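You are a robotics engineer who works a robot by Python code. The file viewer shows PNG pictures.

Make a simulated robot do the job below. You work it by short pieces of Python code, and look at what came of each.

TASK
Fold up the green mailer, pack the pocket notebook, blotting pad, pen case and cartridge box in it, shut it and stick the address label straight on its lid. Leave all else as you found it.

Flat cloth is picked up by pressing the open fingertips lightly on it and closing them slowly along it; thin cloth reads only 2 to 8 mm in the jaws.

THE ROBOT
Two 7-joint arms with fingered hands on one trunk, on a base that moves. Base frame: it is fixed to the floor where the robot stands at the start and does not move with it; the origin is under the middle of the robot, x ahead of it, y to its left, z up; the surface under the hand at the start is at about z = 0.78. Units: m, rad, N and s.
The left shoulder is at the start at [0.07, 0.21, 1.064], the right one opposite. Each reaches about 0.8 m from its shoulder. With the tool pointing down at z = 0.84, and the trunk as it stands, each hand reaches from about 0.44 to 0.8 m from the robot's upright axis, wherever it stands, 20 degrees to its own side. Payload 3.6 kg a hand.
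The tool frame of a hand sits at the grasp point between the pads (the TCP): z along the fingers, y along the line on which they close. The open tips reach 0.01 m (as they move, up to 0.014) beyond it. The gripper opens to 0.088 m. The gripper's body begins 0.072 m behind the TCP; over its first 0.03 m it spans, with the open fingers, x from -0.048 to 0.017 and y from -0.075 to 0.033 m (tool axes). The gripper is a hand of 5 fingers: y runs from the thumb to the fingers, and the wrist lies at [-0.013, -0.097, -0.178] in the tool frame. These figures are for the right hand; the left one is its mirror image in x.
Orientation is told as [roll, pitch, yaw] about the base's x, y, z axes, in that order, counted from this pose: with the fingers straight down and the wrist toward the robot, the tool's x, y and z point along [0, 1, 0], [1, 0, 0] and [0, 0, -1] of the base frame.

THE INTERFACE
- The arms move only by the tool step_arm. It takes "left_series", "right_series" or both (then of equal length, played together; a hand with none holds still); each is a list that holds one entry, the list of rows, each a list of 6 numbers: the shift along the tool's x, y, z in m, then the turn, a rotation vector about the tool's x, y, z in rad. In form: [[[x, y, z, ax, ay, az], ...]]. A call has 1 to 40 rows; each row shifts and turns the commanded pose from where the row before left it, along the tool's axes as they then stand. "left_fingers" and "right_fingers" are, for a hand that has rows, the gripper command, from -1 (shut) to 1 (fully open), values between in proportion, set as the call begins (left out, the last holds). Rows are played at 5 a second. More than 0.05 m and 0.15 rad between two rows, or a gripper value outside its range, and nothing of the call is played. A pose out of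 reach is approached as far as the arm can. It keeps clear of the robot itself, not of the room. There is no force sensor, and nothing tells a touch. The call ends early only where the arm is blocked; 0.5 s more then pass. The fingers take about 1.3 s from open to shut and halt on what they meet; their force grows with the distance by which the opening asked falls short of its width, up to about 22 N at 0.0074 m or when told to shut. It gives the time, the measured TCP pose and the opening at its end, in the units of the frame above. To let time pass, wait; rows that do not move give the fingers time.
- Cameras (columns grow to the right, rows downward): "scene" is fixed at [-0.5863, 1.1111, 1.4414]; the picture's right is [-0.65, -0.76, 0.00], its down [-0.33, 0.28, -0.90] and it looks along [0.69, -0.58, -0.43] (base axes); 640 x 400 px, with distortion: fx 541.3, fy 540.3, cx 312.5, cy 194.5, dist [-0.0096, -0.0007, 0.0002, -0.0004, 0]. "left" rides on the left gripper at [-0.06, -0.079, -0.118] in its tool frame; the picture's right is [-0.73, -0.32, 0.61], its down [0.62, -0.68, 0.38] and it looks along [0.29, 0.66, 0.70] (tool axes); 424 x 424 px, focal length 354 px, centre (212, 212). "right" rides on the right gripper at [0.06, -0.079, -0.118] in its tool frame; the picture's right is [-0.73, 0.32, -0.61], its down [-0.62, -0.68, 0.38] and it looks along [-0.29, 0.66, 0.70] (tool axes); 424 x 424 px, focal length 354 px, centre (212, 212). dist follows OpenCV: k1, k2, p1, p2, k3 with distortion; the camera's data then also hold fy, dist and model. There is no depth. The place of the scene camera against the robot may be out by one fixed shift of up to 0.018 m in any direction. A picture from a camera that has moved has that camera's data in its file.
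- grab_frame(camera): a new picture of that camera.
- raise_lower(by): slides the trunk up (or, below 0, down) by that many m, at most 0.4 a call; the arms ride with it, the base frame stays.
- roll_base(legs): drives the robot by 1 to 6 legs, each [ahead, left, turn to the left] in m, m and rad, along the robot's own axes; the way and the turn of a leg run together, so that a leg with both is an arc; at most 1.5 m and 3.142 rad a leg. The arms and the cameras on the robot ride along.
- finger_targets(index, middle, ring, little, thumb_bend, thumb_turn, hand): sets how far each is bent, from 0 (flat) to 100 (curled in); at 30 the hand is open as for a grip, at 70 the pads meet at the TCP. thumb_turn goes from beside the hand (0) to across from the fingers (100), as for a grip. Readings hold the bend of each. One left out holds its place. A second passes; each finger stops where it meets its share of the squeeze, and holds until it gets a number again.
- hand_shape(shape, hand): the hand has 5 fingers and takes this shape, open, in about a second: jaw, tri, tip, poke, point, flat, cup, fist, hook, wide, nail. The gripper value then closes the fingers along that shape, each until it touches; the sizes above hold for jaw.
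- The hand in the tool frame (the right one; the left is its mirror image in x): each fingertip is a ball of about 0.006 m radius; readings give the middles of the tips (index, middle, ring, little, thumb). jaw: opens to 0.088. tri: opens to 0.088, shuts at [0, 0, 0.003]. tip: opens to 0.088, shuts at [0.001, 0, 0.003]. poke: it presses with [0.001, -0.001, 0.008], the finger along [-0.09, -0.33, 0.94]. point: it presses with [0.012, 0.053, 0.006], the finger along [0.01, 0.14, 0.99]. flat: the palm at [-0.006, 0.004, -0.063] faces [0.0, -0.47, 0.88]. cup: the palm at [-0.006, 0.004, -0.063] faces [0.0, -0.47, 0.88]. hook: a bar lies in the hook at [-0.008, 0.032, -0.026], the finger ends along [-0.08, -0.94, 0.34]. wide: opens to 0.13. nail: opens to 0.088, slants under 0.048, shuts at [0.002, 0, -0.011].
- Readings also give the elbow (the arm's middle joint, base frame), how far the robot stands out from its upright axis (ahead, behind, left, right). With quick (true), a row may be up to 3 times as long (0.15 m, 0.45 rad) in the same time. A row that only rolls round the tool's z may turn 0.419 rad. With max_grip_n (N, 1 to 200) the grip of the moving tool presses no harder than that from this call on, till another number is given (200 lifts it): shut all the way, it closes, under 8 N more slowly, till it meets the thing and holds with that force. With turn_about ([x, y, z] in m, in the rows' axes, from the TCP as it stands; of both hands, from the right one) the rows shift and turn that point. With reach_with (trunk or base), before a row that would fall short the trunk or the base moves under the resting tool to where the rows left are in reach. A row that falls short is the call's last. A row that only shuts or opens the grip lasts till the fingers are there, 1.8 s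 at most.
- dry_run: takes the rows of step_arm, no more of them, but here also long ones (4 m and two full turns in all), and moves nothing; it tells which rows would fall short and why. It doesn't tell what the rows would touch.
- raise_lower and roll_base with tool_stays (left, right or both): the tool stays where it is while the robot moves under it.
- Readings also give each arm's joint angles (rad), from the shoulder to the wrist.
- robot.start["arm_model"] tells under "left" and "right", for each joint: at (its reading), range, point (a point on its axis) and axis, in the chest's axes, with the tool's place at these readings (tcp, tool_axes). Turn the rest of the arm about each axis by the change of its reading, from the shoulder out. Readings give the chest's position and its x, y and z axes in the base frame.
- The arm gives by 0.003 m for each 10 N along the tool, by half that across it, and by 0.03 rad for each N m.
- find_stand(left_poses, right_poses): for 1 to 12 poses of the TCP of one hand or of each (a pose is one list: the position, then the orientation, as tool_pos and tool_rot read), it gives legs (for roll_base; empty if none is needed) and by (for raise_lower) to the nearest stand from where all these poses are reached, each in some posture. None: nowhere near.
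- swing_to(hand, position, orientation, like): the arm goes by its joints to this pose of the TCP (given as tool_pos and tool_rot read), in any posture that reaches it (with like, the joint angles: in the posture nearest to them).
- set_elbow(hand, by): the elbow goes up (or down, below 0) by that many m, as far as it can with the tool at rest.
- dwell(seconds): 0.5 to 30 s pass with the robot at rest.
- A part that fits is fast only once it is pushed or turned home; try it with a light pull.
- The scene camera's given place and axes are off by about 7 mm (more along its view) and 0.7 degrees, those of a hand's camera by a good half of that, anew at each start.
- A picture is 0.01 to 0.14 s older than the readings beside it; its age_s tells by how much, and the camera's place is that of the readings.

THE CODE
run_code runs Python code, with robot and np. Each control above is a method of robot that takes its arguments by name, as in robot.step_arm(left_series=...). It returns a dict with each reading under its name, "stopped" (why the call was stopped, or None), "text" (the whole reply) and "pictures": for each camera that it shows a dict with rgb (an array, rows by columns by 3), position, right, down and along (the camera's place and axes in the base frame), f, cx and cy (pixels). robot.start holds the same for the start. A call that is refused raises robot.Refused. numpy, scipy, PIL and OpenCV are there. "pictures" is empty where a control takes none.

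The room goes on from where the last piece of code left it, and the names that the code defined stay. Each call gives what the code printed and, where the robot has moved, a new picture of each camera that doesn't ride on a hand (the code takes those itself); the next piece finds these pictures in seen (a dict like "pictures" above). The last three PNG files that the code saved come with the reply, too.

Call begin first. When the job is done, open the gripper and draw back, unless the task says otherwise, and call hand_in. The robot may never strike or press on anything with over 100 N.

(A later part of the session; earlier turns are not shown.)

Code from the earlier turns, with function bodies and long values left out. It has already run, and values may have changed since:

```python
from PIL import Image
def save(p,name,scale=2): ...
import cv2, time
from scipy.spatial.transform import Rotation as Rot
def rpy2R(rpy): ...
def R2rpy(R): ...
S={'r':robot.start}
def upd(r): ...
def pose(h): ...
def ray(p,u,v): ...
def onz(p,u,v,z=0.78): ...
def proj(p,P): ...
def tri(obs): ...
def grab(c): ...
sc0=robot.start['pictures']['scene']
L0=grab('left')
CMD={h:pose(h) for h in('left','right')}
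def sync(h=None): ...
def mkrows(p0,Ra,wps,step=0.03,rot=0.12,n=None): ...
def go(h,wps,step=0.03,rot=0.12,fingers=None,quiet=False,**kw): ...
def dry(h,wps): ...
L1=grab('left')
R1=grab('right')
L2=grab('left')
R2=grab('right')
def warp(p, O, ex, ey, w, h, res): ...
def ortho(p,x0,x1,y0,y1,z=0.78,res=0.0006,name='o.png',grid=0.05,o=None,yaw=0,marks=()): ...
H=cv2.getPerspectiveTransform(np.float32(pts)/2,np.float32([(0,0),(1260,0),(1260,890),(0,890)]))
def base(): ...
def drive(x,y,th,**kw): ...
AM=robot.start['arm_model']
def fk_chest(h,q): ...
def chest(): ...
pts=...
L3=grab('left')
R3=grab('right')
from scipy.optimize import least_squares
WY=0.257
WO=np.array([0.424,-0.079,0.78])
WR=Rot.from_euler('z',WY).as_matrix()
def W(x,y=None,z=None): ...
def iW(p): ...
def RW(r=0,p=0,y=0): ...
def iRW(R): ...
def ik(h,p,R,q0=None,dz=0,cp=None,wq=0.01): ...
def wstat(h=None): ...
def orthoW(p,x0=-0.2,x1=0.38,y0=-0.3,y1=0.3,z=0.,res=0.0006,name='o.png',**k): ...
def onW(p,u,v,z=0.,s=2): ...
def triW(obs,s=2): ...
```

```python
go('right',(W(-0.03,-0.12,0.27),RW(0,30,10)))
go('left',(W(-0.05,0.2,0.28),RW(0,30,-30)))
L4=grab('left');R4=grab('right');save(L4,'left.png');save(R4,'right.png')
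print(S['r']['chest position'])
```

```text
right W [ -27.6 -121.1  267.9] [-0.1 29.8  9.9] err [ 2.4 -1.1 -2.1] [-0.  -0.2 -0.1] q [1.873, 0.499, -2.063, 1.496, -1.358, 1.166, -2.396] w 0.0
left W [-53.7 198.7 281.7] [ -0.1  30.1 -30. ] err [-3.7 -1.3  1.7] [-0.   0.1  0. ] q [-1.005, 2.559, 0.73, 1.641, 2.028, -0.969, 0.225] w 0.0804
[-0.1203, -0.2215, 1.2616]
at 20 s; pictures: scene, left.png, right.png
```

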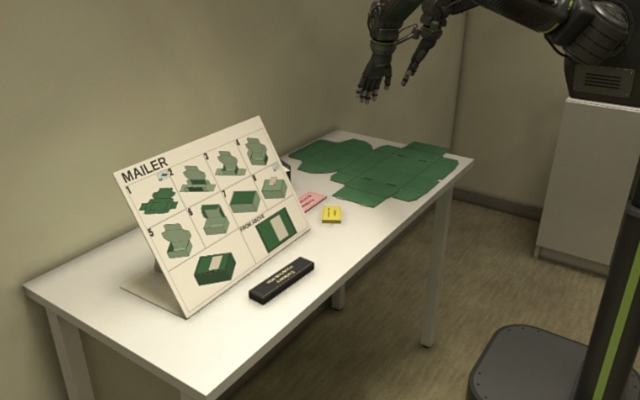

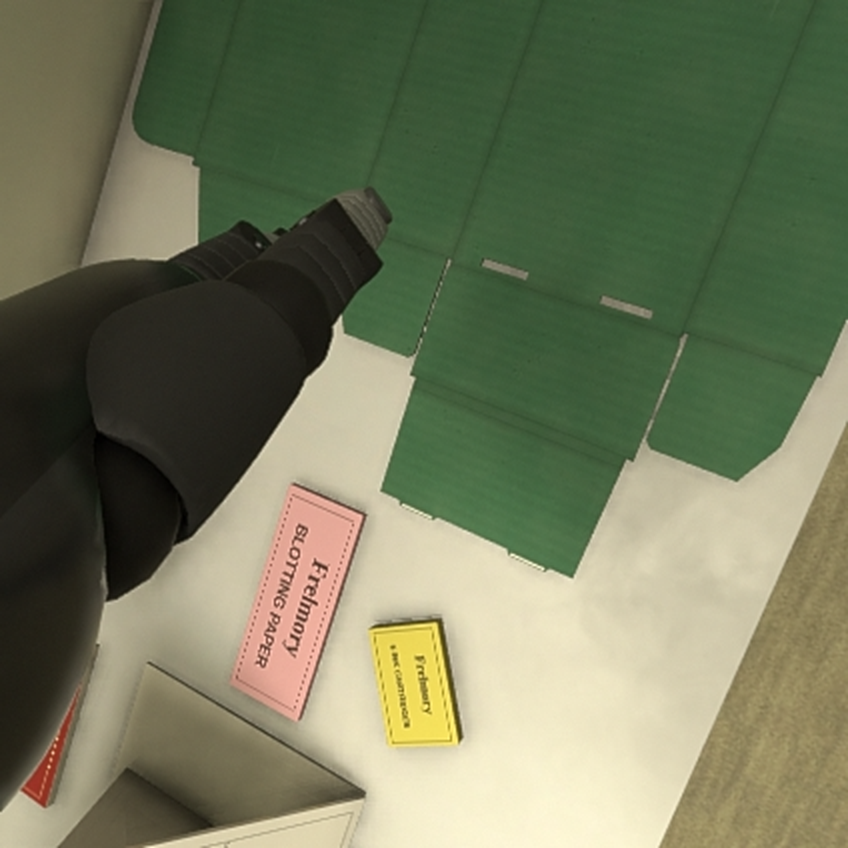

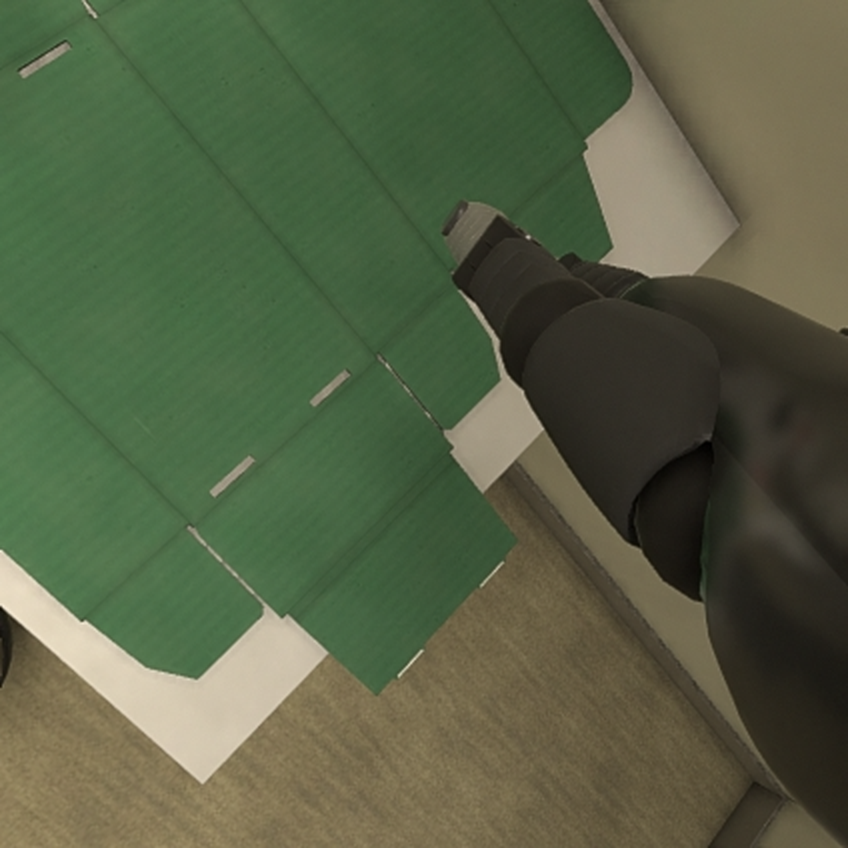

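```python
orthoW(R4,-0.2,0.38,-0.3,0.15,res=0.0005,name='oR.png',z=0.002)
orthoW(L4,-0.2,0.38,-0.05,0.5,res=0.0005,name='oL.png',z=0.002)
for n,obs in dict(slotRf=[(R4,232,477),(R3,285,779),(R2,430,648)],slotRb=[(R4,330,388),(R3,324,690),(R2,438,577)],slotLb=[(R4,45,59),(R3,103,544),(R2,248,495),(L4,505,269)],slotLf=[(R3,37,629),(R2,224,573),(L4,626,307)],tabcorner=[(R4,203,783),(R2,507,813)],backcorner=[(R4,739,224),(R3,505,492),(R1,470,542)]).items():
    print(n,triW(obs))
```

```text
slotRf (array([ -36.3, -119.1,   -3.6]), [array([-0.3,  1.4]), array([-0.2, -0.4]), array([-0.1, -0.5])])
slotRb (array([  40.1, -118.6,   -4.8]), [array([-0.5,  1.7]), array([-0.4, -0.1]), array([ 0.1, -1. ])])
slotLb (array([ 40.1, 106.9,  -3.2]), [array([0.8, 0.8]), array([-0.1, -1.6]), array([ 0.2, -2.1]), array([ 4.9, -0.1])])
slotLf (array([-33.1, 104.2, -15.7]), [array([ 0.7, -0.9]), array([-1.1, -1.6]), array([ 3.7, -1.2])])
tabcorner (array([-162.2, -237.9,   -6.6]), [array([-0.1,  1.2]), array([-0.4, -0.6])])
backcorner (array([ 365.3, -231.4,   -5.3]), [array([-0.6,  0.9]), array([-0.1, -0.8]), array([0.3, 0.3])])
at 20 s; pictures: oR.png, oL.png
```

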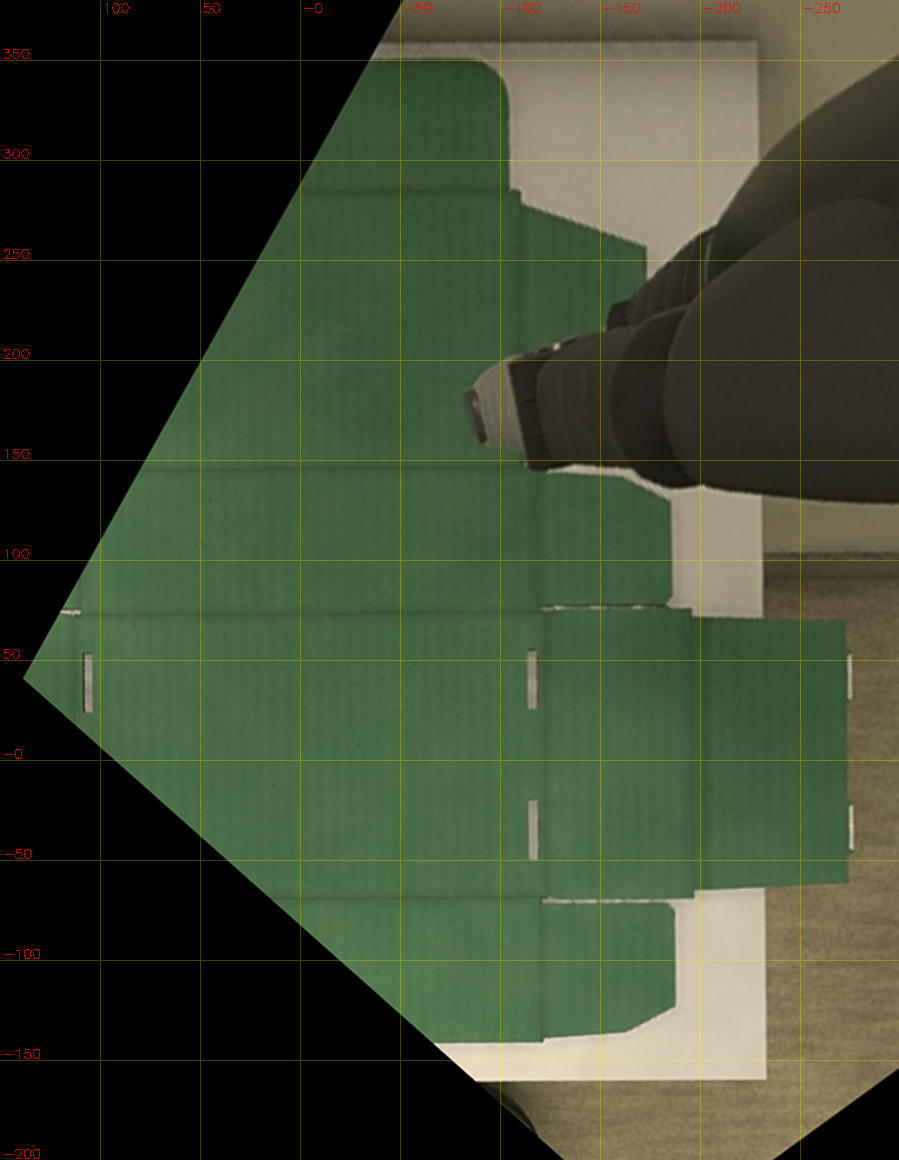

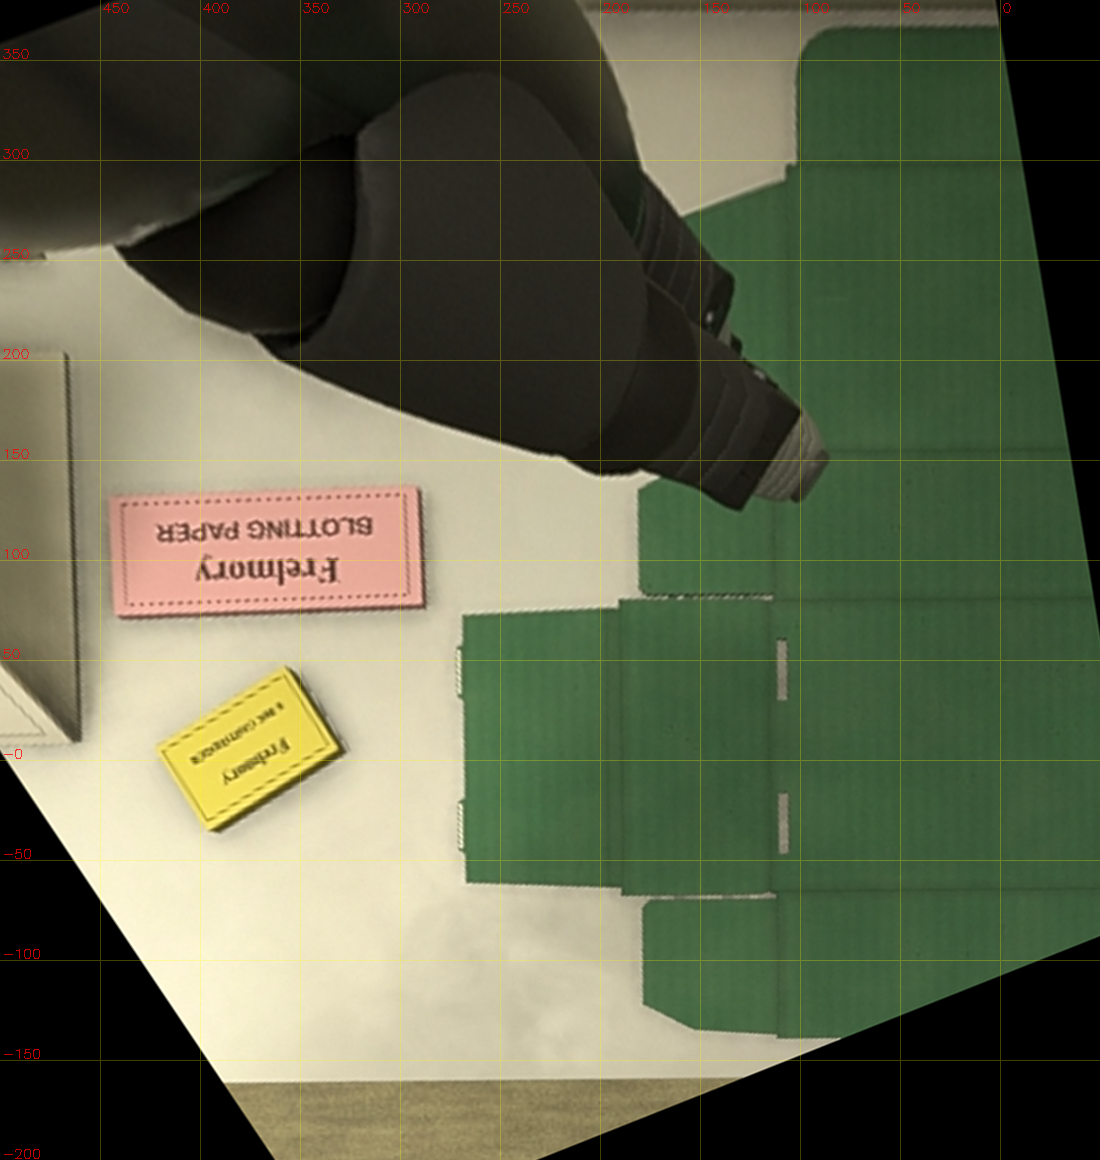

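```python
def swing(h,p,R,like=None):
    kw={} if like is None else {'like':[float(x) for x in like]}
    r=upd(robot.swing_to(hand=h,position=[float(x) for x in p],orientation=[float(x) for x in R2rpy(R)],**kw))
    CMD[h]=(np.array(p),R); 
    if r['stopped']: print('STOPPED',r['stopped'])
    wstat(h)
k=ik('left',W(-0.05,0.2,0.28),RW(0,30,-30),q0=[1.76,0.36,-2.01,1.25,1.83,-1.17,0.3]); print(k)
go('right',(W(-0.08,-0.2,0.25),RW(0,20,40)))
VR=[R4,grab('right')]
swing('left',W(-0.08,0.17,0.30),RW(0,30,-30),like=k['q'])
VL=[L4,grab('left')]
```

```text
{'q': array([ 1.9226,  0.7136, -2.0768,  1.6159,  1.7962, -1.1785,  0.2858]), 'ep': np.float64(6.464240271122905e-06), 'er': np.float64(8.275491402308149e-05), 'margin': 0.2352370617674011, 'elbow': array([-0.2566,  0.3909,  0.5542]), 'wrist': array([-0.0394,  0.2085,  0.4824])}
right W [ -80.2 -201.4  248.9] [ 0.1 19.8 40. ] err [-0.2 -1.4 -1.1] [ 0.2 -0.1 -0. ] q [1.894, 0.901, -2.094, 1.881, -1.536, 0.965, -2.89] w 0.0
left W [-80.3 170.1 301. ] [ -0.1  30.4 -29.7] err [-0.3  0.1  1. ] [0.1 0.4 0.3] q [1.936, 0.723, -1.986, 1.754, 1.759, -1.251, 0.443] w 0.0804
at 27 s; pictures: scene
```

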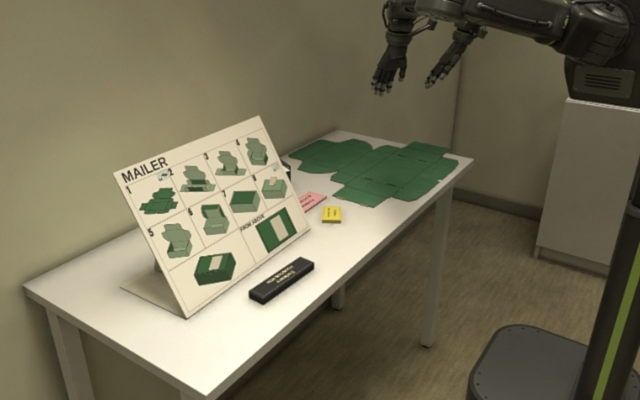

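```python
_grab=grab
def grab(c):
    p=_grab(c); p['tcp']=pose(c); p['hand']=c; return p
# recover tcp for older pictures from the camera pose
def campose(p): return np.array(p['position']),np.c_[p['right'],p['down'],p['along']]
t=grab('right'); TC={}
for h in('left','right'):
    t=grab(h); o,Rc=campose(t); p,R=pose(h); TC[h]=(R.T@(o-p),R.T@Rc); print(TC[h])
for pos,o in [((-0.12,-0.05,0.13),(0,10,10)),((-0.05,-0.05,0.16),(0,25,-35)),((-0.12,-0.2,0.10),(0,0,55)),((-0.12,-0.25,0.25),(0,15,20))]:
    go('right',(W(pos),RW(*o)),step=0.04); VR.append(grab('right'))
for pos,o in [((-0.12,0.05,0.13),(0,10,-10)),((-0.05,0.05,0.16),(0,25,35)),((-0.12,0.2,0.10),(0,0,-55)),((-0.1,0.15,0.22),(0,10,-70))]:
    go('left',(W(pos),RW(*o)),step=0.04); VL.append(grab('left'))
def mont(ims,name,cols=3,scale=1):
    ims=[i['rgb'] if isinstance(i,dict) else i for i in ims]
    h,w=ims[0].shape[:2]; rows=(len(ims)+cols-1)//cols
    M=np.zeros((rows*h,cols*w,3),np.uint8)
    for i,im in enumerate(ims): M[i//cols*h:i//cols*h+im.shape[0],i%cols*w:i%cols*w+im.shape[1]]=im
    im=Image.fromarray(M); im.resize((int(im.width*scale),int(im.height*scale)),Image.LANCZOS).save(name)
mont(VR,'vr.png');mont(VL,'vl.png')
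```

```text
(array([-0.0597, -0.079 , -0.1171]), array([[-0.7247,  0.6251,  0.2898],
       [-0.3232, -0.6799,  0.6582],
       [ 0.6085,  0.3834,  0.6948]]))
(array([ 0.0585, -0.079 , -0.1183]), array([[-0.7252, -0.6241, -0.2906],
       [ 0.324 , -0.6818,  0.6559],
       [-0.6074,  0.3816,  0.6967]]))
right W [-120.3  -50.1  130.6] [ 0.1  9.8 10.2] err [-0.3 -0.1  0.6] [ 0.1 -0.2  0.2] q [1.548, 0.492, -2.084, 1.988, -2.358, 1.075, -1.503] w 0.0
right W [-50.6 -50.2 160.6] [  0.2  25.  -34.8] err [-0.6 -0.2  0.6] [ 0.1 -0.1  0.1] q [1.566, 0.36, -1.974, 1.539, -1.785, 1.216, -1.269] w 0.0
right W [-119.8 -201.4  100.9] [ 0.   0.1 55. ] err [ 0.2 -1.4  0.9] [-0.  0.  0.] q [1.765, 0.897, -2.564, 1.906, -2.224, 0.105, -2.627] w 0.0
right W [-119.  -251.6  251.3] [ 0.1 15.  20. ] err [ 1.  -1.6  1.3] [ 0.  0. -0.] q [1.932, 1.178, -2.14, 2.122, -1.819, 0.983, -2.48] w 0.0
left W [-117.8   50.2  131.4] [ -0.1  10.2 -10.1] err [2.2 0.2 1.4] [-0.1  0.2 -0.1] q [1.574, 0.469, -2.112, 1.976, 0.803, -1.049, 1.653] w 0.0804
left W [-48.7  50.8 159.1] [ 0.2 25.4 34.8] err [ 1.3  0.8 -0.9] [-0.1  0.4 -0.2] q [1.585, 0.351, -1.972, 1.536, 1.386, -1.227, 1.862] w 0.0804
left W [-119.3  201.2   99.3] [ -0.1   0.2 -54.9] err [ 0.7  1.2 -0.7] [0.1 0.2 0.1] q [1.611, 0.995, -2.318, 1.908, 1.239, -0.251, 0.103] w 0.0804
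left W [-101.7  149.8  217.3] [  0.    9.8 -70. ] err [-1.7 -0.2 -2.7] [-0.2 -0.1  0. ] q [1.765, 0.888, -2.033, 1.93, 1.714, -0.777, -0.288] w 0.0804
at 47 s; pictures: scene, vr.png, vl.png
```

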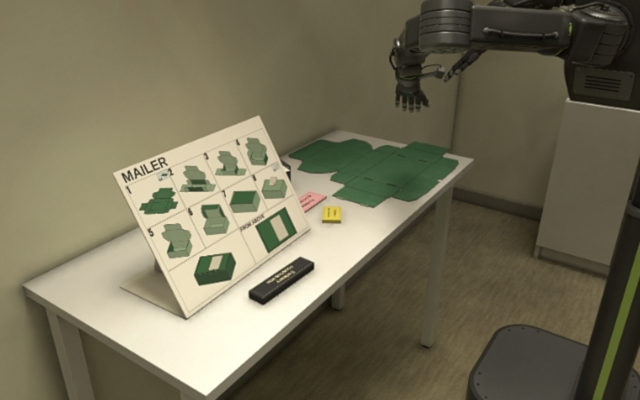

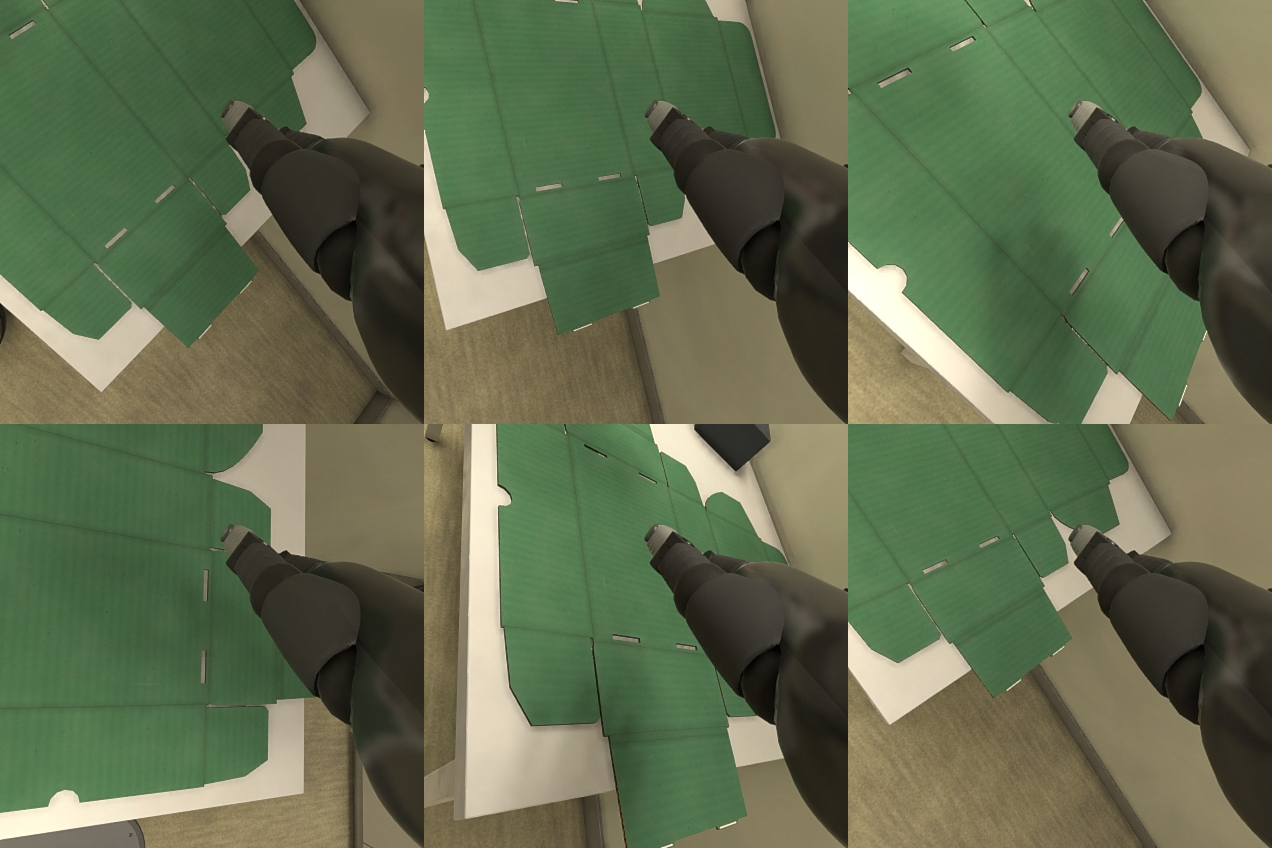

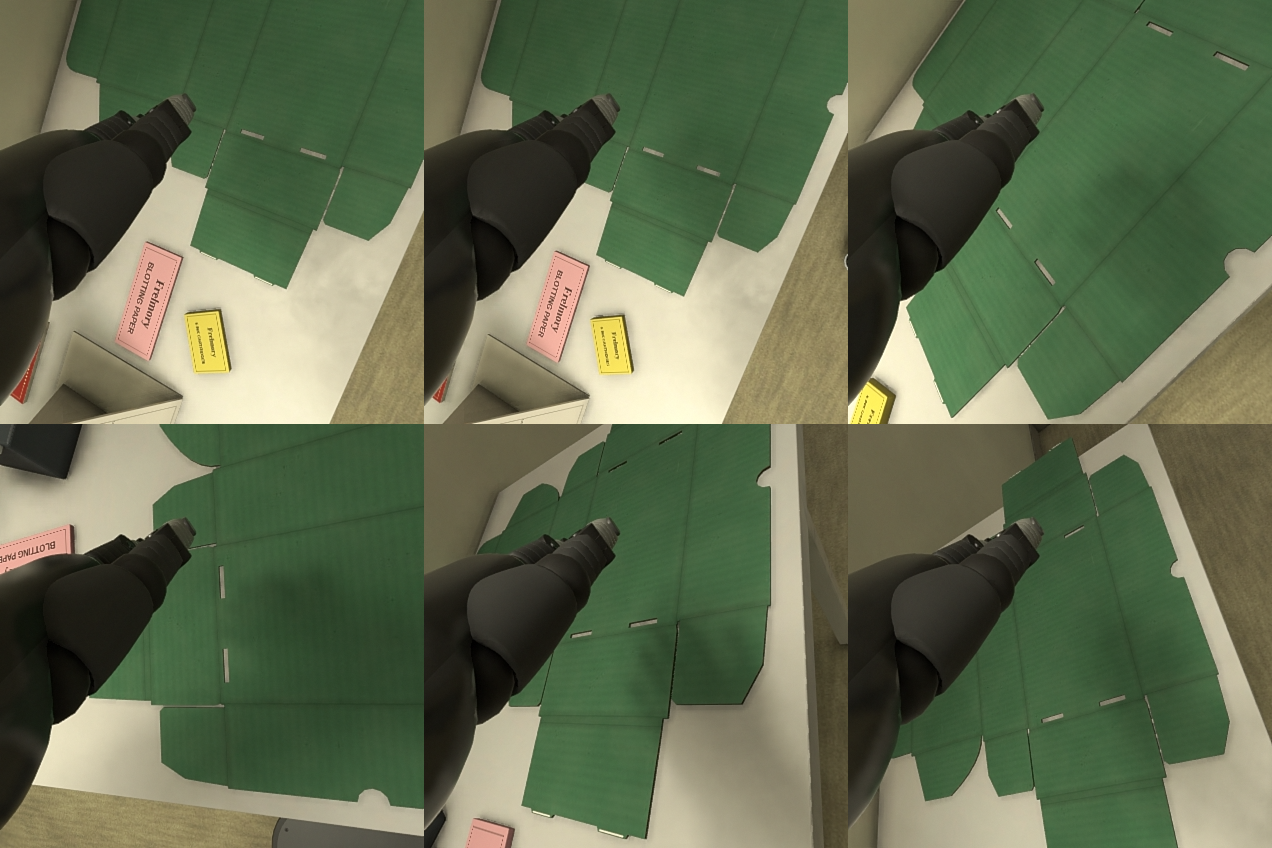

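```python
feat={'sRf':(-35,-116),'sRb':(40,-116),'sLf':(-33,107),'sLb':(42,107),'earRf':(-136,-163),'earRf2':(-123,-187),'earRb':(130,-185),'inRf':(-61,-273),'inRb':(69,-273),'inLf':(-62,267),'inLb':(70,268),'earLf':(-135,153),'earLf2':(-122,178),'notch':(-132,-4),'earLb':(135,180),'dustR':(257,-173),'tuckR':(345,-98),'tuckL':(355,95),'shRf':(-68,-194),'shLf':(-68,188)}
def gmask(rgb):
    f=rgb.astype(np.float32)+4; g=(f[...,1]-f[...,0])/(f[...,1]+f[...,0])
    return np.clip(g/0.16,0,1)
def patch(p,c,half,res=0.0005,z=-0.002):
    q=dict(p); q['rgb']=gmask(p['rgb']); X=WR[:,0];Y=WR[:,1]
    O=W((c[0]+half)/1000,(c[1]+half)/1000,z)
    a=warp(q,O,-Y,-X,2*half/1000+1e-7,2*half/1000+1e-7,res)
    q['rgb']=(p['rgb'].max(2)>0).astype(np.float32)*HM[p['hand']]
    v=warp(q,O,-Y,-X,2*half/1000+1e-7,2*half/1000+1e-7,res)
    return a,v.min()>0.9
for p in VR+[R1,R2,R3]: p['hand']='right'
for p in VL: p['hand']='left'
HM={'right':np.ones((424,424),np.float32),'left':np.ones((424,424),np.float32)}
cv2.fillPoly(HM['right'],[np.int32([(217,98),(245,96),(290,125),(360,135),(424,160),(424,424),(400,424),(350,335),(345,303),(313,278),(250,190),(222,135)])],0)
cv2.fillPoly(HM['left'],[np.int32([(199,90),(170,90),(120,108),(60,126),(0,145),(0,412),(55,335),(58,303),(96,274),(170,175),(197,130)])],0)
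views=VR+VL+[R2,R3]
obs=[]
for n,c in feat.items():
    hp=22 if n[0]=='s' and n[1] in 'RL' else 14
    c_=[(i,p) for i,p in enumerate(views) if patch(p,c,hp+4)[1]]
    if len(c_)<2: continue
    ref=max(c_,key=lambda t:(t[1]['position'][2]-0.78)/np.linalg.norm(t[1]['position']-W(c[0]/1000,c[1]/1000,0))**2)
    T=patch(ref[1],c,hp)[0]
    for i,p in c_:
        A=patch(p,c,hp+14)[0]; m=cv2.matchTemplate(A,T,cv2.TM_CCOEFF_NORMED); _,mx,_,loc=cv2.minMaxLoc(m)
        if mx<0.7 or min(loc)==0 or max(loc)==56: continue
        cc=(c[0]-(loc[1]-28)*0.5,c[1]-(loc[0]-28)*0.5)
        obs.append((n,i,proj(p,W(cc[0]/1000,cc[1]/1000,-0.002))[0],mx))
names=sorted(set(o[0] for o in obs)); print(len(obs),names)
def corr(p,d):
    o,Rc=campose(p); q=dict(p); R2_=Rc@Rot.from_rotvec(d[3:6]).as_matrix()
    q['position']=o+Rc@d[:3]; q['right'],q['down'],q['along']=R2_.T; return q
def res(x):
    d={'right':x[:6],'left':x[6:12]}; z=x[12]; P=x[13:13+2*len(names)].reshape(-1,2); e=x[13+2*len(names):].reshape(-1,6)
    vs=[corr(p,d[p['hand']]+e[i]) for i,p in enumerate(views)]
    r=[(proj(vs[i],W(*P[names.index(n)],z))[0]-uv)/0.5 for n,i,uv,_ in obs]
    return np.r_[np.ravel(r),x[:3]/0.004,x[6:9]/0.004,x[3:6]/0.007,x[9:12]/0.007,(e[:,:3]/0.0007).ravel(),(e[:,3:]/0.002).ravel()]
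x0=np.r_[np.zeros(13),np.ravel([feat[n] for n in names])/1000,np.zeros(6*len(views))]
s=least_squares(res,x0,loss='soft_l1',x_scale=0.001); x=s.x
print(x[:6]*1000,x[6:12]*1000,'z',x[12]*1000,'rms px',np.sqrt(np.mean((res(x)[:2*len(obs)]*.5)**2)))
for n,P in zip(names,x[13:13+2*len(names)].reshape(-1,2)): print(n,np.round(P*1000,1))
print(np.sqrt(np.diag(np.linalg.inv(s.jac.T@s.jac)))[:13]*1000)
```

```text
108 ['dustR', 'earLb', 'earLf', 'earLf2', 'earRb', 'earRf', 'earRf2', 'inLb', 'inLf', 'inRb', 'inRf', 'notch', 'sLb', 'sLf', 'sRb', 'sRf', 'shLf', 'shRf', 'tuckL', 'tuckR']
[ 1.3956 -1.2794 -0.8412  5.299   2.3875 -2.7786] [ 1.1649 -0.1158  5.5289 -1.3971  9.5884 -2.7335] z 1.6617421606035916 rms px 0.1579171230345457
dustR [ 262.1 -170.8]
earLb [122.5 179.5]
earLf [-137.5  154.2]
earLf2 [-125.3  178.1]
earRb [ 132.7 -186.2]
earRf [-135.  -161.2]
earRf2 [-122.1 -184.9]
inLb [ 62.8 262.9]
inLf [-65.8 261.8]
inRb [  70. -269.]
inRf [ -59.2 -269.6]
notch [-130.7   -3.8]
sLb [ 40.4 101.8]
sLf [-32.3 101.6]
sRb [  42.2 -115.7]
sRf [ -32.2 -118. ]
shLf [-73.3 187.8]
shRf [ -67.  -191.5]
tuckL [338.6  95.2]
tuckR [346.8 -96.2]
[1.3207 0.9891 1.5869 2.0761 2.0399 2.3708 1.3792 1.215  1.6287 2.826
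 2.7438 2.4404 1.4948]
at 47 s; pictures: none, as the robot has not moved
```

```python
DC={'right':x[:6].copy(),'left':x[6:12].copy()}
E_=x[13+2*len(names):].reshape(-1,6)
def grab(c):
    p=_grab(c); p['hand']=c
    if c in DC: p=corr(p,DC[c]); p['tcp']=pose(c)
    return p
cv_=[corr(p,DC[p['hand']]+E_[i]) for i,p in enumerate(views)]
acc=0;wt=0
for p in cv_[:12]:
    im=orthoW(p,-0.18,0.38,-0.29,0.29,z=0.0017,res=0.0004,name=None,grid=0).astype(np.float32)
    q=dict(p); yy,xx=np.mgrid[:424,:424]; q['rgb']=HM[p['hand']]*(np.minimum(np.minimum(xx,423-xx),np.minimum(yy,423-yy))>3).astype(np.float32)
    m=orthoW(q,-0.18,0.38,-0.29,0.29,z=0.0017,res=0.0004,name=None,grid=0)>0.95
    xs=0.38-np.arange(im.shape[0])*0.0004; ys=0.29-np.arange(im.shape[1])*0.0004; o=iW(p['position'])
    d2=(xs[:,None]-o[0])**2+(ys[None]-o[1])**2+o[2]**2
    w=m*(o[2]/d2**1.5)**3
    acc=acc+im*w[...,None]; wt=wt+w
MOS=(acc/(wt[...,None]+1e-9)).clip(0,255)
g=np.clip((MOS-20)*1.6,0,255).astype(np.uint8).copy()
for v in range(-150,381,50):
    r_=int((380-v)/0.4); cv2.line(g,(0,r_),(25,r_),(255,0,0),1); cv2.putText(g,str(v),(27,r_+4),0,0.5,(255,0,0),1)
for v in range(-250,290,50):
    c_=int((290-v)/0.4); cv2.line(g,(c_,0),(c_,25),(255,0,0),1); cv2.putText(g,str(v),(c_-12,40),0,0.5,(255,0,0),1)
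Image.fromarray(g).save('o.png')
```

```text
at 47 s; pictures: o.png
```

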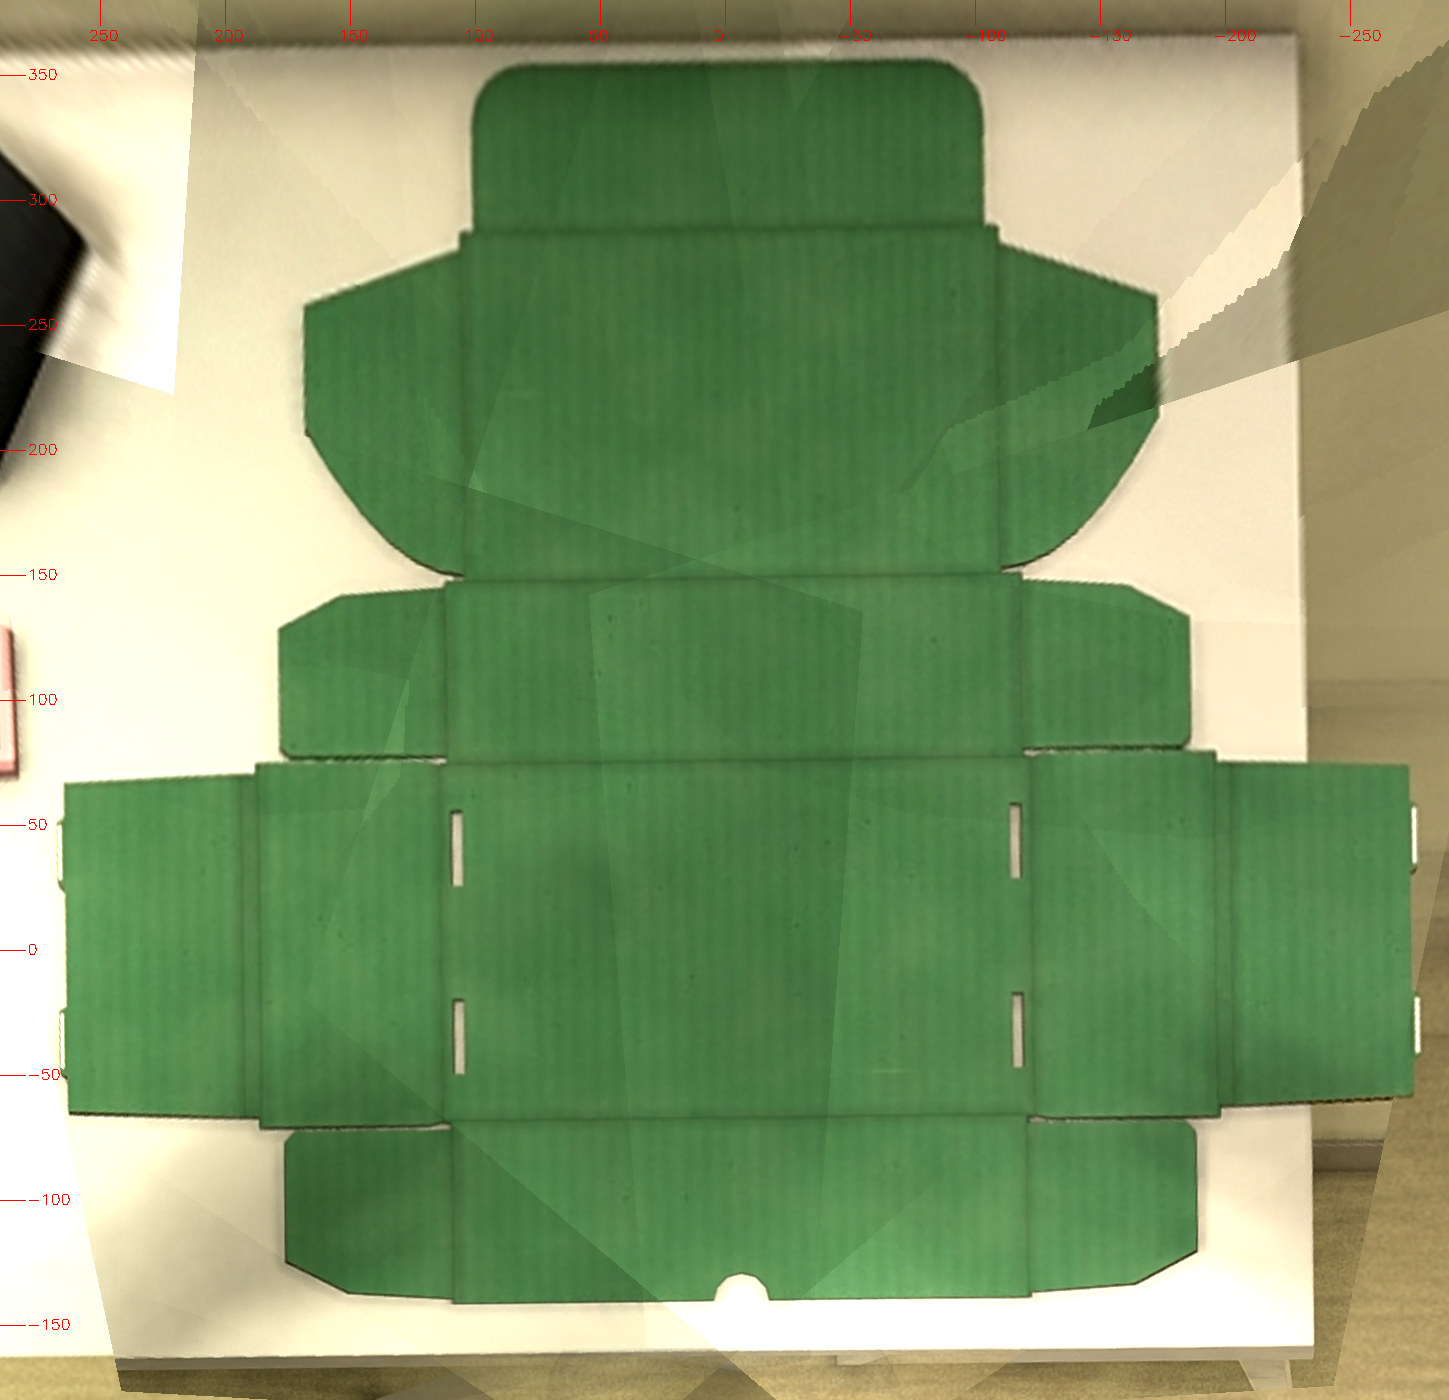

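```python
BY=0.013; BO=np.array([0.004,-0.0046])
go('left',(W(-0.06,0.10,0.14),RW(0,-15,-75)),step=0.04)
go('right',(W(-0.06,-0.09,0.09),RW(0,0,0)),step=0.04)
ims=[]
def shape(h,s): 
    r=upd(robot.hand_shape(shape=s,hand=h)); return r
def tips(h): return np.array(S['r'][h+'_fingertips'])
def grip(h,v,n=1,**kw):
    r=upd(robot.step_arm(**{h+'_series':[[[0.]*6]*n],h+'_fingers':float(v)},**kw)); return r
def pt(h): print(S['r'][h+'_shape'],S['r'][h+'_bend'],S['r'][h+'_grip_width'],np.round(tips(h)*1000,1).tolist())
shape('right','nail'); pt('right'); ims.append(grab('left'))
for v in (0.1,-0.4,-1):
    grip('right',v); pt('right'); ims.append(grab('left'))
for s_ in('point','flat'):
    shape('right',s_); pt('right'); ims.append(grab('left'))
mont(ims,'m.png',scale=1.3)
```

```text
left W [-59.8 100.2 138.7] [ -0.3 -15.  -75.1] err [ 0.2  0.2 -1.3] [-0.1  0.3 -0.1] q [1.19, 0.833, -1.674, 1.602, 2.135, -0.506, -1.086] w 0.0804
right W [-61.8 -91.8  89.3] [-0.2  0.1 -0.1] err [-1.8 -1.8 -0.7] [-0.2  0.1 -0.1] q [1.374, 0.548, -2.047, 1.82, -2.656, 1.08, -1.37] w 0.0
nail [30.0, 92.0, 93.0, 91.0, 33.0, 90.0] 0.084 [[0.2, 49.3, 2.0], [-7.8, -3.4, -38.0], [-22.8, -6.6, -43.1], [-31.6, -7.4, -44.9], [7.5, -44.1, 3.0]]
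nail [55.0, 93.0, 95.0, 96.0, 38.0, 100.0] 0.049 [[-0.7, 29.5, -10.5], [-8.0, -3.1, -39.2], [-20.1, -6.3, -45.7], [-29.8, -6.4, -52.0], [-0.2, -31.2, -11.4]]
nail [71.0, 94.0, 95.0, 97.0, 50.0, 100.0] 0.0245 [[1.2, 16.8, -11.2], [-8.0, -3.1, -39.2], [-21.4, -5.2, -47.1], [-30.3, -7.1, -52.3], [1.5, -17.6, -12.5]]
nail [76.0, 93.0, 95.0, 96.0, 54.0, 100.0] 0.0 [[3.1, 3.1, -10.6], [-8.0, -3.1, -39.2], [-20.5, -6.1, -47.2], [-30.3, -7.1, -52.3], [1.9, -6.5, -11.6]]
point [28.0, 96.0, 96.0, 96.0, 100.0, 56.0] 0.0 [[10.8, 54.2, -0.2], [-8.2, -7.0, -44.1], [-21.7, -9.1, -47.8], [-32.1, -8.3, -52.2], [16.0, 27.0, -21.9]]
flat [2.0, 6.0, 10.0, 15.0, 33.0, 10.0] 0.0806 [[9.8, 78.6, -17.6], [-8.9, 82.2, -9.7], [-26.9, 73.1, -11.9], [-48.3, 56.2, -23.6], [35.4, 47.1, -40.5]]
at 59 s; pictures: scene, m.png
```

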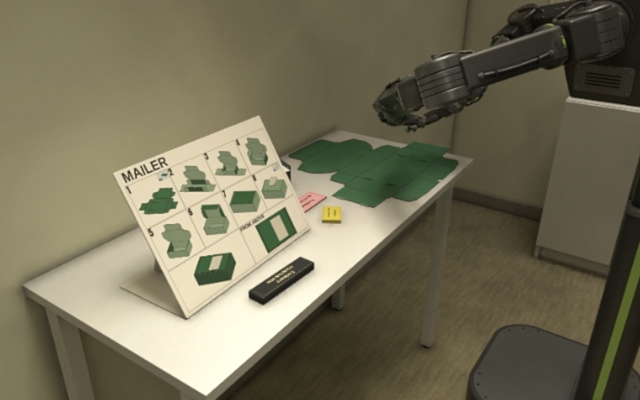

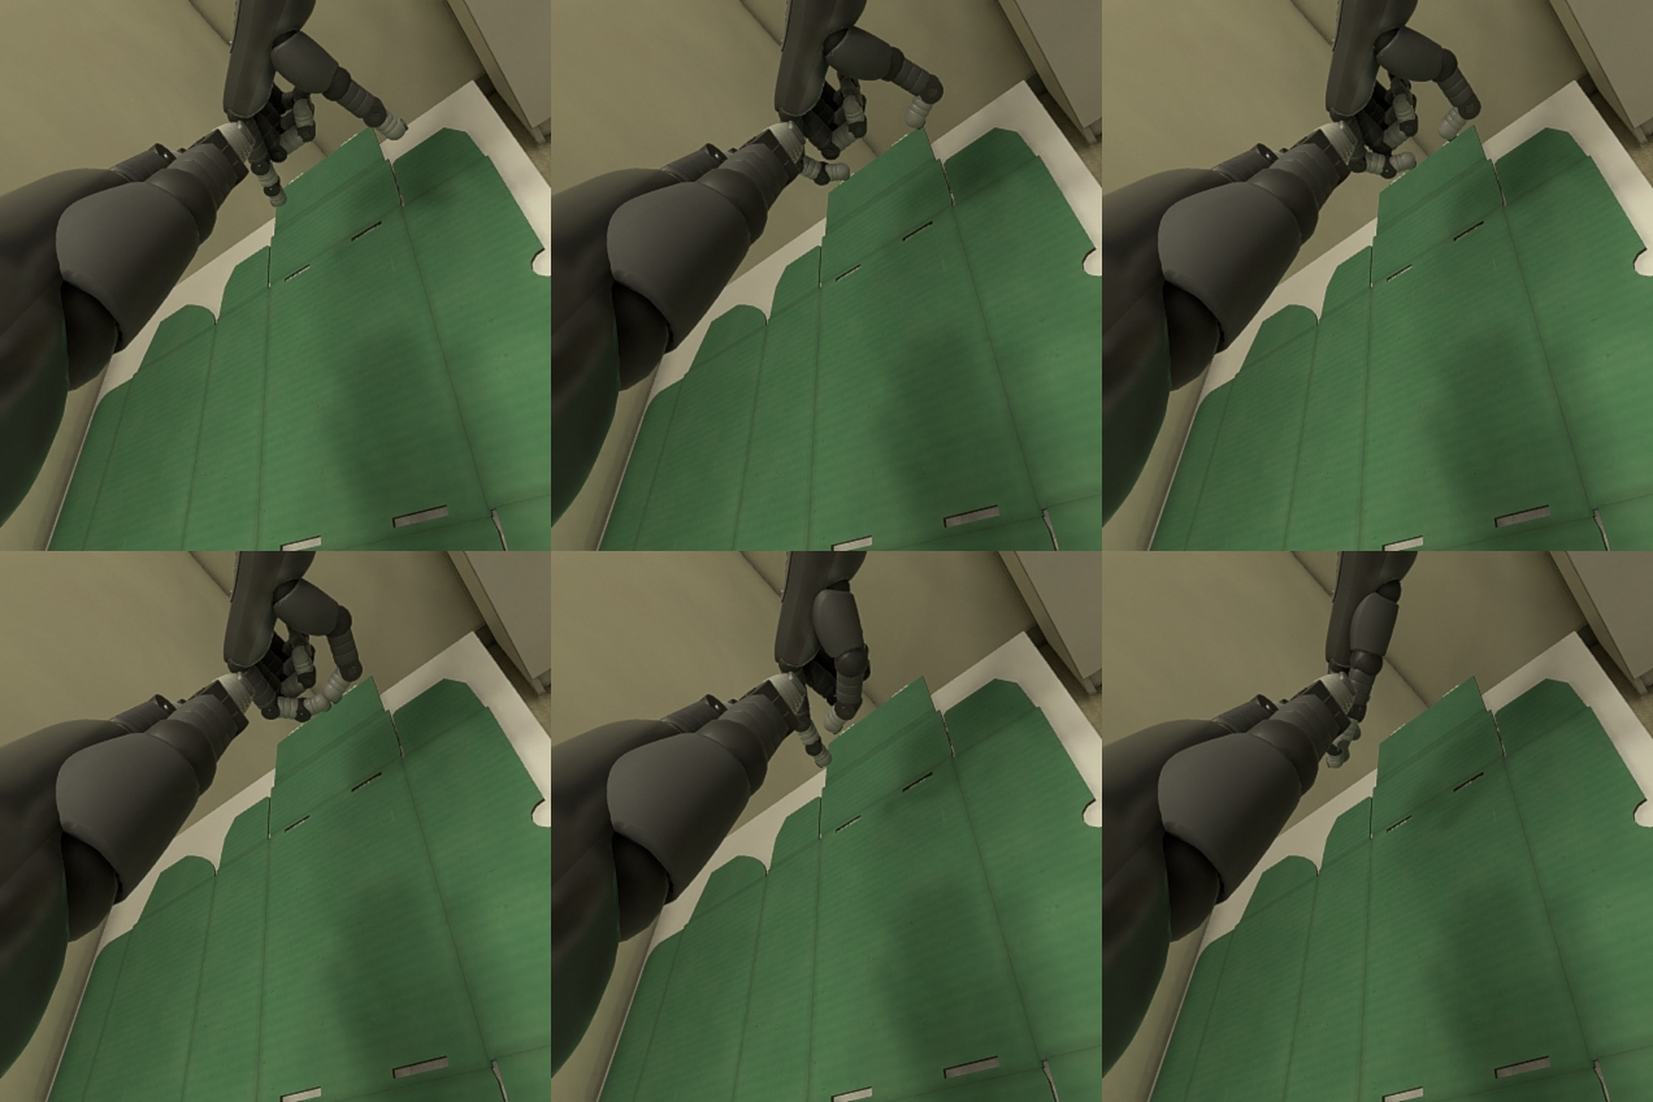

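```python
def fing(h,**k):
    r=upd(robot.finger_targets(hand=h,**k)); return r
for b in (0,15,30,45,60,70,85,100):
    fing('right',index=b,middle=b,ring=b,little=b,thumb_bend=min(b,45),thumb_turn=0); pt('right')
for tb,tt in ((0,50),(0,100),(15,100),(30,100),(50,100),(70,100),(100,100),(30,50)):
    fing('right',index=0,middle=0,ring=0,little=0,thumb_bend=tb,thumb_turn=tt); pt('right')
for s_ in('poke','tip','tri','hook','fist','wide','jaw'):
    shape('right',s_); pt('right')
```

```text
fingers [0.0, 0.0, 0.0, 1.0, 34.0, 4.0] 0.1258 [[9.7, 80.9, -20.1], [-9.6, 88.9, -16.2], [-27.4, 82.4, -20.4], [-46.1, 63.0, -30.1], [90.2, -23.2, -67.7]]
fingers [14.0, 5.0, 15.0, 14.0, 11.0, 7.0] 0.1302 [[7.2, 67.6, -7.4], [-9.1, 82.0, -8.2], [-26.1, 67.9, -7.7], [-42.4, 56.2, -23.5], [90.6, -33.1, -72.0]]
fingers [29.0, 11.0, 30.0, 31.0, 34.0, 2.0] 0.1181 [[4.7, 51.3, 2.8], [-8.2, 74.0, -0.7], [-22.6, 50.9, -0.2], [-38.1, 47.7, -15.0], [91.1, -24.1, -66.4]]
fingers [45.0, 22.0, 45.0, 45.0, 40.0, 8.0] 0.0991 [[4.9, 35.1, 3.1], [-9.5, 58.7, 6.2], [-23.0, 34.3, 0.0], [-40.5, 34.1, -10.3], [86.1, -8.0, -65.6]]
fingers [60.0, 53.0, 60.0, 60.0, 40.0, 9.0] 0.0948 [[4.7, 16.9, 3.9], [-9.4, 22.4, 6.7], [-22.2, 18.1, -0.1], [-41.0, 18.0, -9.6], [86.7, -7.6, -66.2]]
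fingers [70.0, 69.0, 70.0, 70.0, 39.0, 9.0] 0.0925 [[5.5, 5.9, 2.7], [-9.4, 6.4, 3.7], [-22.8, 7.0, 0.9], [-41.0, 7.2, -9.8], [87.2, -7.1, -66.3]]
fingers [78.0, 81.0, 81.0, 80.0, 39.0, 9.0] 0.0855 [[3.6, -8.3, -8.1], [-7.9, -11.1, -14.2], [-20.5, -12.7, -18.2], [-33.6, -10.5, -22.2], [87.2, -7.1, -66.3]]
fingers [87.0, 94.0, 94.0, 91.0, 39.0, 9.0] 0.0771 [[3.5, -14.6, -25.9], [-8.9, -13.6, -39.0], [-19.6, -17.5, -43.0], [-29.9, -17.3, -41.5], [86.9, -8.5, -65.7]]
fingers [63.0, 72.0, 73.0, 71.0, 0.0, 48.0] 0.0849 [[5.0, 17.9, -0.8], [-7.9, 10.9, -7.1], [-21.8, 5.8, -10.2], [-42.0, 7.8, -17.5], [60.3, -62.3, -26.0]]
fingers [19.0, 24.0, 28.0, 23.0, 4.0, 95.0] 0.1132 [[8.4, 64.3, -5.5], [-9.6, 58.6, -0.2], [-24.7, 53.9, -3.3], [-59.2, 46.3, -22.9], [1.9, -64.1, -4.8]]
fingers [0.0, 4.0, 0.0, 0.0, 22.0, 97.0] 0.127 [[9.4, 81.2, -20.6], [-9.6, 84.8, -13.0], [-27.1, 82.0, -19.5], [-46.1, 63.0, -29.2], [0.7, -60.1, -2.9]]
fingers [0.0, 1.0, 0.0, 1.0, 31.0, 100.0] 0.1179 [[9.4, 81.2, -20.6], [-9.1, 88.5, -15.6], [-27.6, 83.5, -21.2], [-46.1, 62.3, -30.5], [0.3, -51.0, 0.1]]
fingers [0.0, 1.0, 0.0, 1.0, 32.0, 100.0] 0.1084 [[9.4, 81.2, -20.6], [-9.1, 88.5, -15.6], [-26.7, 82.3, -19.7], [-46.1, 62.3, -30.5], [-1.8, -39.6, 3.7]]
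fingers [0.0, 1.0, 0.0, 1.0, 32.0, 100.0] 0.0838 [[9.4, 81.2, -20.6], [-9.1, 88.5, -15.6], [-26.7, 82.3, -19.7], [-46.1, 62.3, -30.5], [-1.0, -12.8, 5.0]]
fingers [0.0, 1.0, 0.0, 1.0, 78.0, 82.0] 0.0525 [[9.4, 81.2, -20.6], [-9.1, 88.5, -15.6], [-26.8, 82.8, -20.7], [-46.1, 62.3, -30.5], [4.3, 16.2, -4.9]]
fingers [0.0, 1.0, 0.0, 1.0, 32.0, 47.0] 0.119 [[9.4, 81.2, -20.6], [-9.1, 88.5, -15.6], [-28.3, 84.4, -21.9], [-46.1, 62.3, -30.5], [59.9, -43.0, -16.2]]
poke [58.0, 90.0, 93.0, 91.0, 0.0, 100.0] 0.0 [[0.4, 14.4, 5.8], [-8.1, -3.1, -34.6], [-21.0, -5.1, -43.4], [-31.9, -6.5, -45.1], [16.0, 27.0, -16.8]]
tip [32.0, 93.0, 95.0, 96.0, 34.0, 97.0] 0.0785 [[-1.4, 46.3, 3.1], [-7.9, -2.5, -38.8], [-21.4, -5.5, -46.6], [-30.7, -7.6, -52.2], [0.4, -43.8, 3.0]]
tri [30.0, 36.0, 95.0, 96.0, 33.0, 98.0] 0.0845 [[6.0, 49.1, 1.9], [-7.7, 43.3, 4.7], [-21.4, -5.5, -46.6], [-30.7, -7.6, -52.2], [-0.1, -50.1, 1.4]]
hook [57.0, 50.0, 54.0, 61.0, 33.0, 15.0] 0.0401 [[7.0, 28.9, -13.2], [-9.0, 32.5, -8.3], [-24.2, 29.1, -10.5], [-40.3, 21.9, -23.3], [39.6, 42.0, -35.4]]
fist [99.0, 98.0, 98.0, 96.0, 88.0, 62.0] 0.0002 [[4.5, -3.9, -46.9], [-7.6, -6.2, -47.1], [-21.4, -7.3, -50.6], [-31.0, -8.7, -52.8], [19.0, 17.5, -14.7]]
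wide [14.0, 18.0, 20.0, 16.0, 0.0, 83.0] 0.1066 [[5.8, 69.1, -10.4], [-8.7, 67.4, -8.8], [-23.5, 62.4, -8.8], [-37.7, 57.2, -23.1], [2.0, -67.3, -8.8]]
jaw [30.0, 29.0, 29.0, 28.0, 29.0, 97.0] 0.085 [[4.0, 50.0, 2.4], [-9.1, 50.4, 1.4], [-22.8, 52.5, -0.9], [-35.9, 49.3, -17.2], [-0.3, -50.8, 0.0]]
at 87 s; pictures: scene
```

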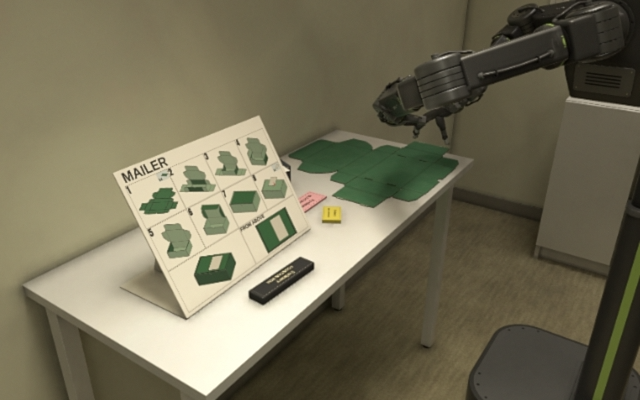

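```python
def dwell(s): return upd(robot.dwell(seconds=s))
def wtips(h):
    p,R=pose(h); return iW(p+tips(h)@R.T)
def tip(h,i=(0,4)): print(h,'tips W',np.round(wtips(h)[list(i)]*1000,1).tolist())
def mm(x,y,z): return W(x/1000,y/1000,z/1000)
go('right',(mm(-120,-120,110),RW(0,0,0)),step=0.04)
shape('left','tip'); shape('right','nail'); grip('right',0.1); dwell(0.5); pt('left'); pt('right')
go('left',[(mm(25,45,80),RW(0,0,-90)),(mm(25,45,20),None)],step=0.03)
for z in (14,12,10,8,6):
    go('left',(mm(25,45,z),None)); tip('left')
save(grab('left'),'left.png');save(grab('right'),'right.png')
```

```text
right W [-119.4 -121.8  109.4] [ 0.1 -0.2 -0.1] err [ 0.6 -1.8 -0.6] [ 0.1 -0.2 -0.1] q [1.389, 0.712, -2.082, 2.103, -2.758, 1.201, -1.306] w 0.0857
tip [31.0, 93.0, 95.0, 96.0, 34.0, 98.0] 0.0811 [[0.4, 48.5, 2.3], [7.4, -3.4, -40.1], [20.7, -5.8, -46.6], [31.0, -6.8, -53.0], [-0.3, -50.3, 1.8]]
nail [55.0, 93.0, 95.0, 96.0, 38.0, 100.0] 0.0484 [[-0.6, 29.8, -11.2], [-6.7, -2.5, -39.2], [-21.4, -5.2, -47.0], [-30.5, -7.5, -51.7], [-0.5, -29.9, -11.2]]
left W [25.  43.5 22.6] [ -0.1 -14.7 -74.9] err [-0.  -1.5  2.6] [0.3 0.2 0. ] q [0.958, 0.223, -1.395, 0.574, 2.285, -0.789, -1.611] w 0.0812
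left W [26.4 43.2 21. ] [ -0.1 -13.4 -74.9] err [ 1.4 -1.8  7. ] [1.5 0.5 0. ] q [0.967, 0.197, -1.401, 0.529, 2.274, -0.798, -1.606] w 0.084
left tips W [[39.1, -2.7, 30.0], [12.6, 91.2, 8.3]]
left W [29.9 42.9 20.5] [ -0.1 -12.8 -74.7] err [ 4.9 -2.1  8.5] [2.1 0.7 0.3] q [0.972, 0.175, -1.4, 0.49, 2.272, -0.81, -1.611] w 0.0859
left tips W [[42.9, -3.1, 29.0], [16.2, 91.2, 7.9]]
left W [28.5 42.3 19.2] [ -0.2 -12.5 -74.6] err [ 3.5 -2.7  9.2] [2.3 0.9 0.3] q [0.974, 0.161, -1.396, 0.463, 2.272, -0.817, -1.618] w 0.0842
left tips W [[41.6, -3.7, 27.5], [14.7, 90.6, 6.9]]
left W [30.  42.  19.7] [ -0.2 -12.2 -74.4] err [ 5.  -3.  11.7] [2.7 0.9 0.5] q [0.979, 0.141, -1.395, 0.426, 2.271, -0.827, -1.623] w 0.086
left tips W [[43.2, -4.1, 27.7], [14.8, 90.3, 7.7]]
left W [30.  42.4 19.3] [ -0.2 -11.7 -74. ] err [ 5.  -2.6 13.3] [3.1 1.1 0.9] q [0.983, 0.126, -1.398, 0.394, 2.267, -0.834, -1.621] w 0.086
left tips W [[43.5, -3.6, 26.9], [14.5, 90.7, 7.8]]
at 98 s; pictures: scene, left.png, right.png
```

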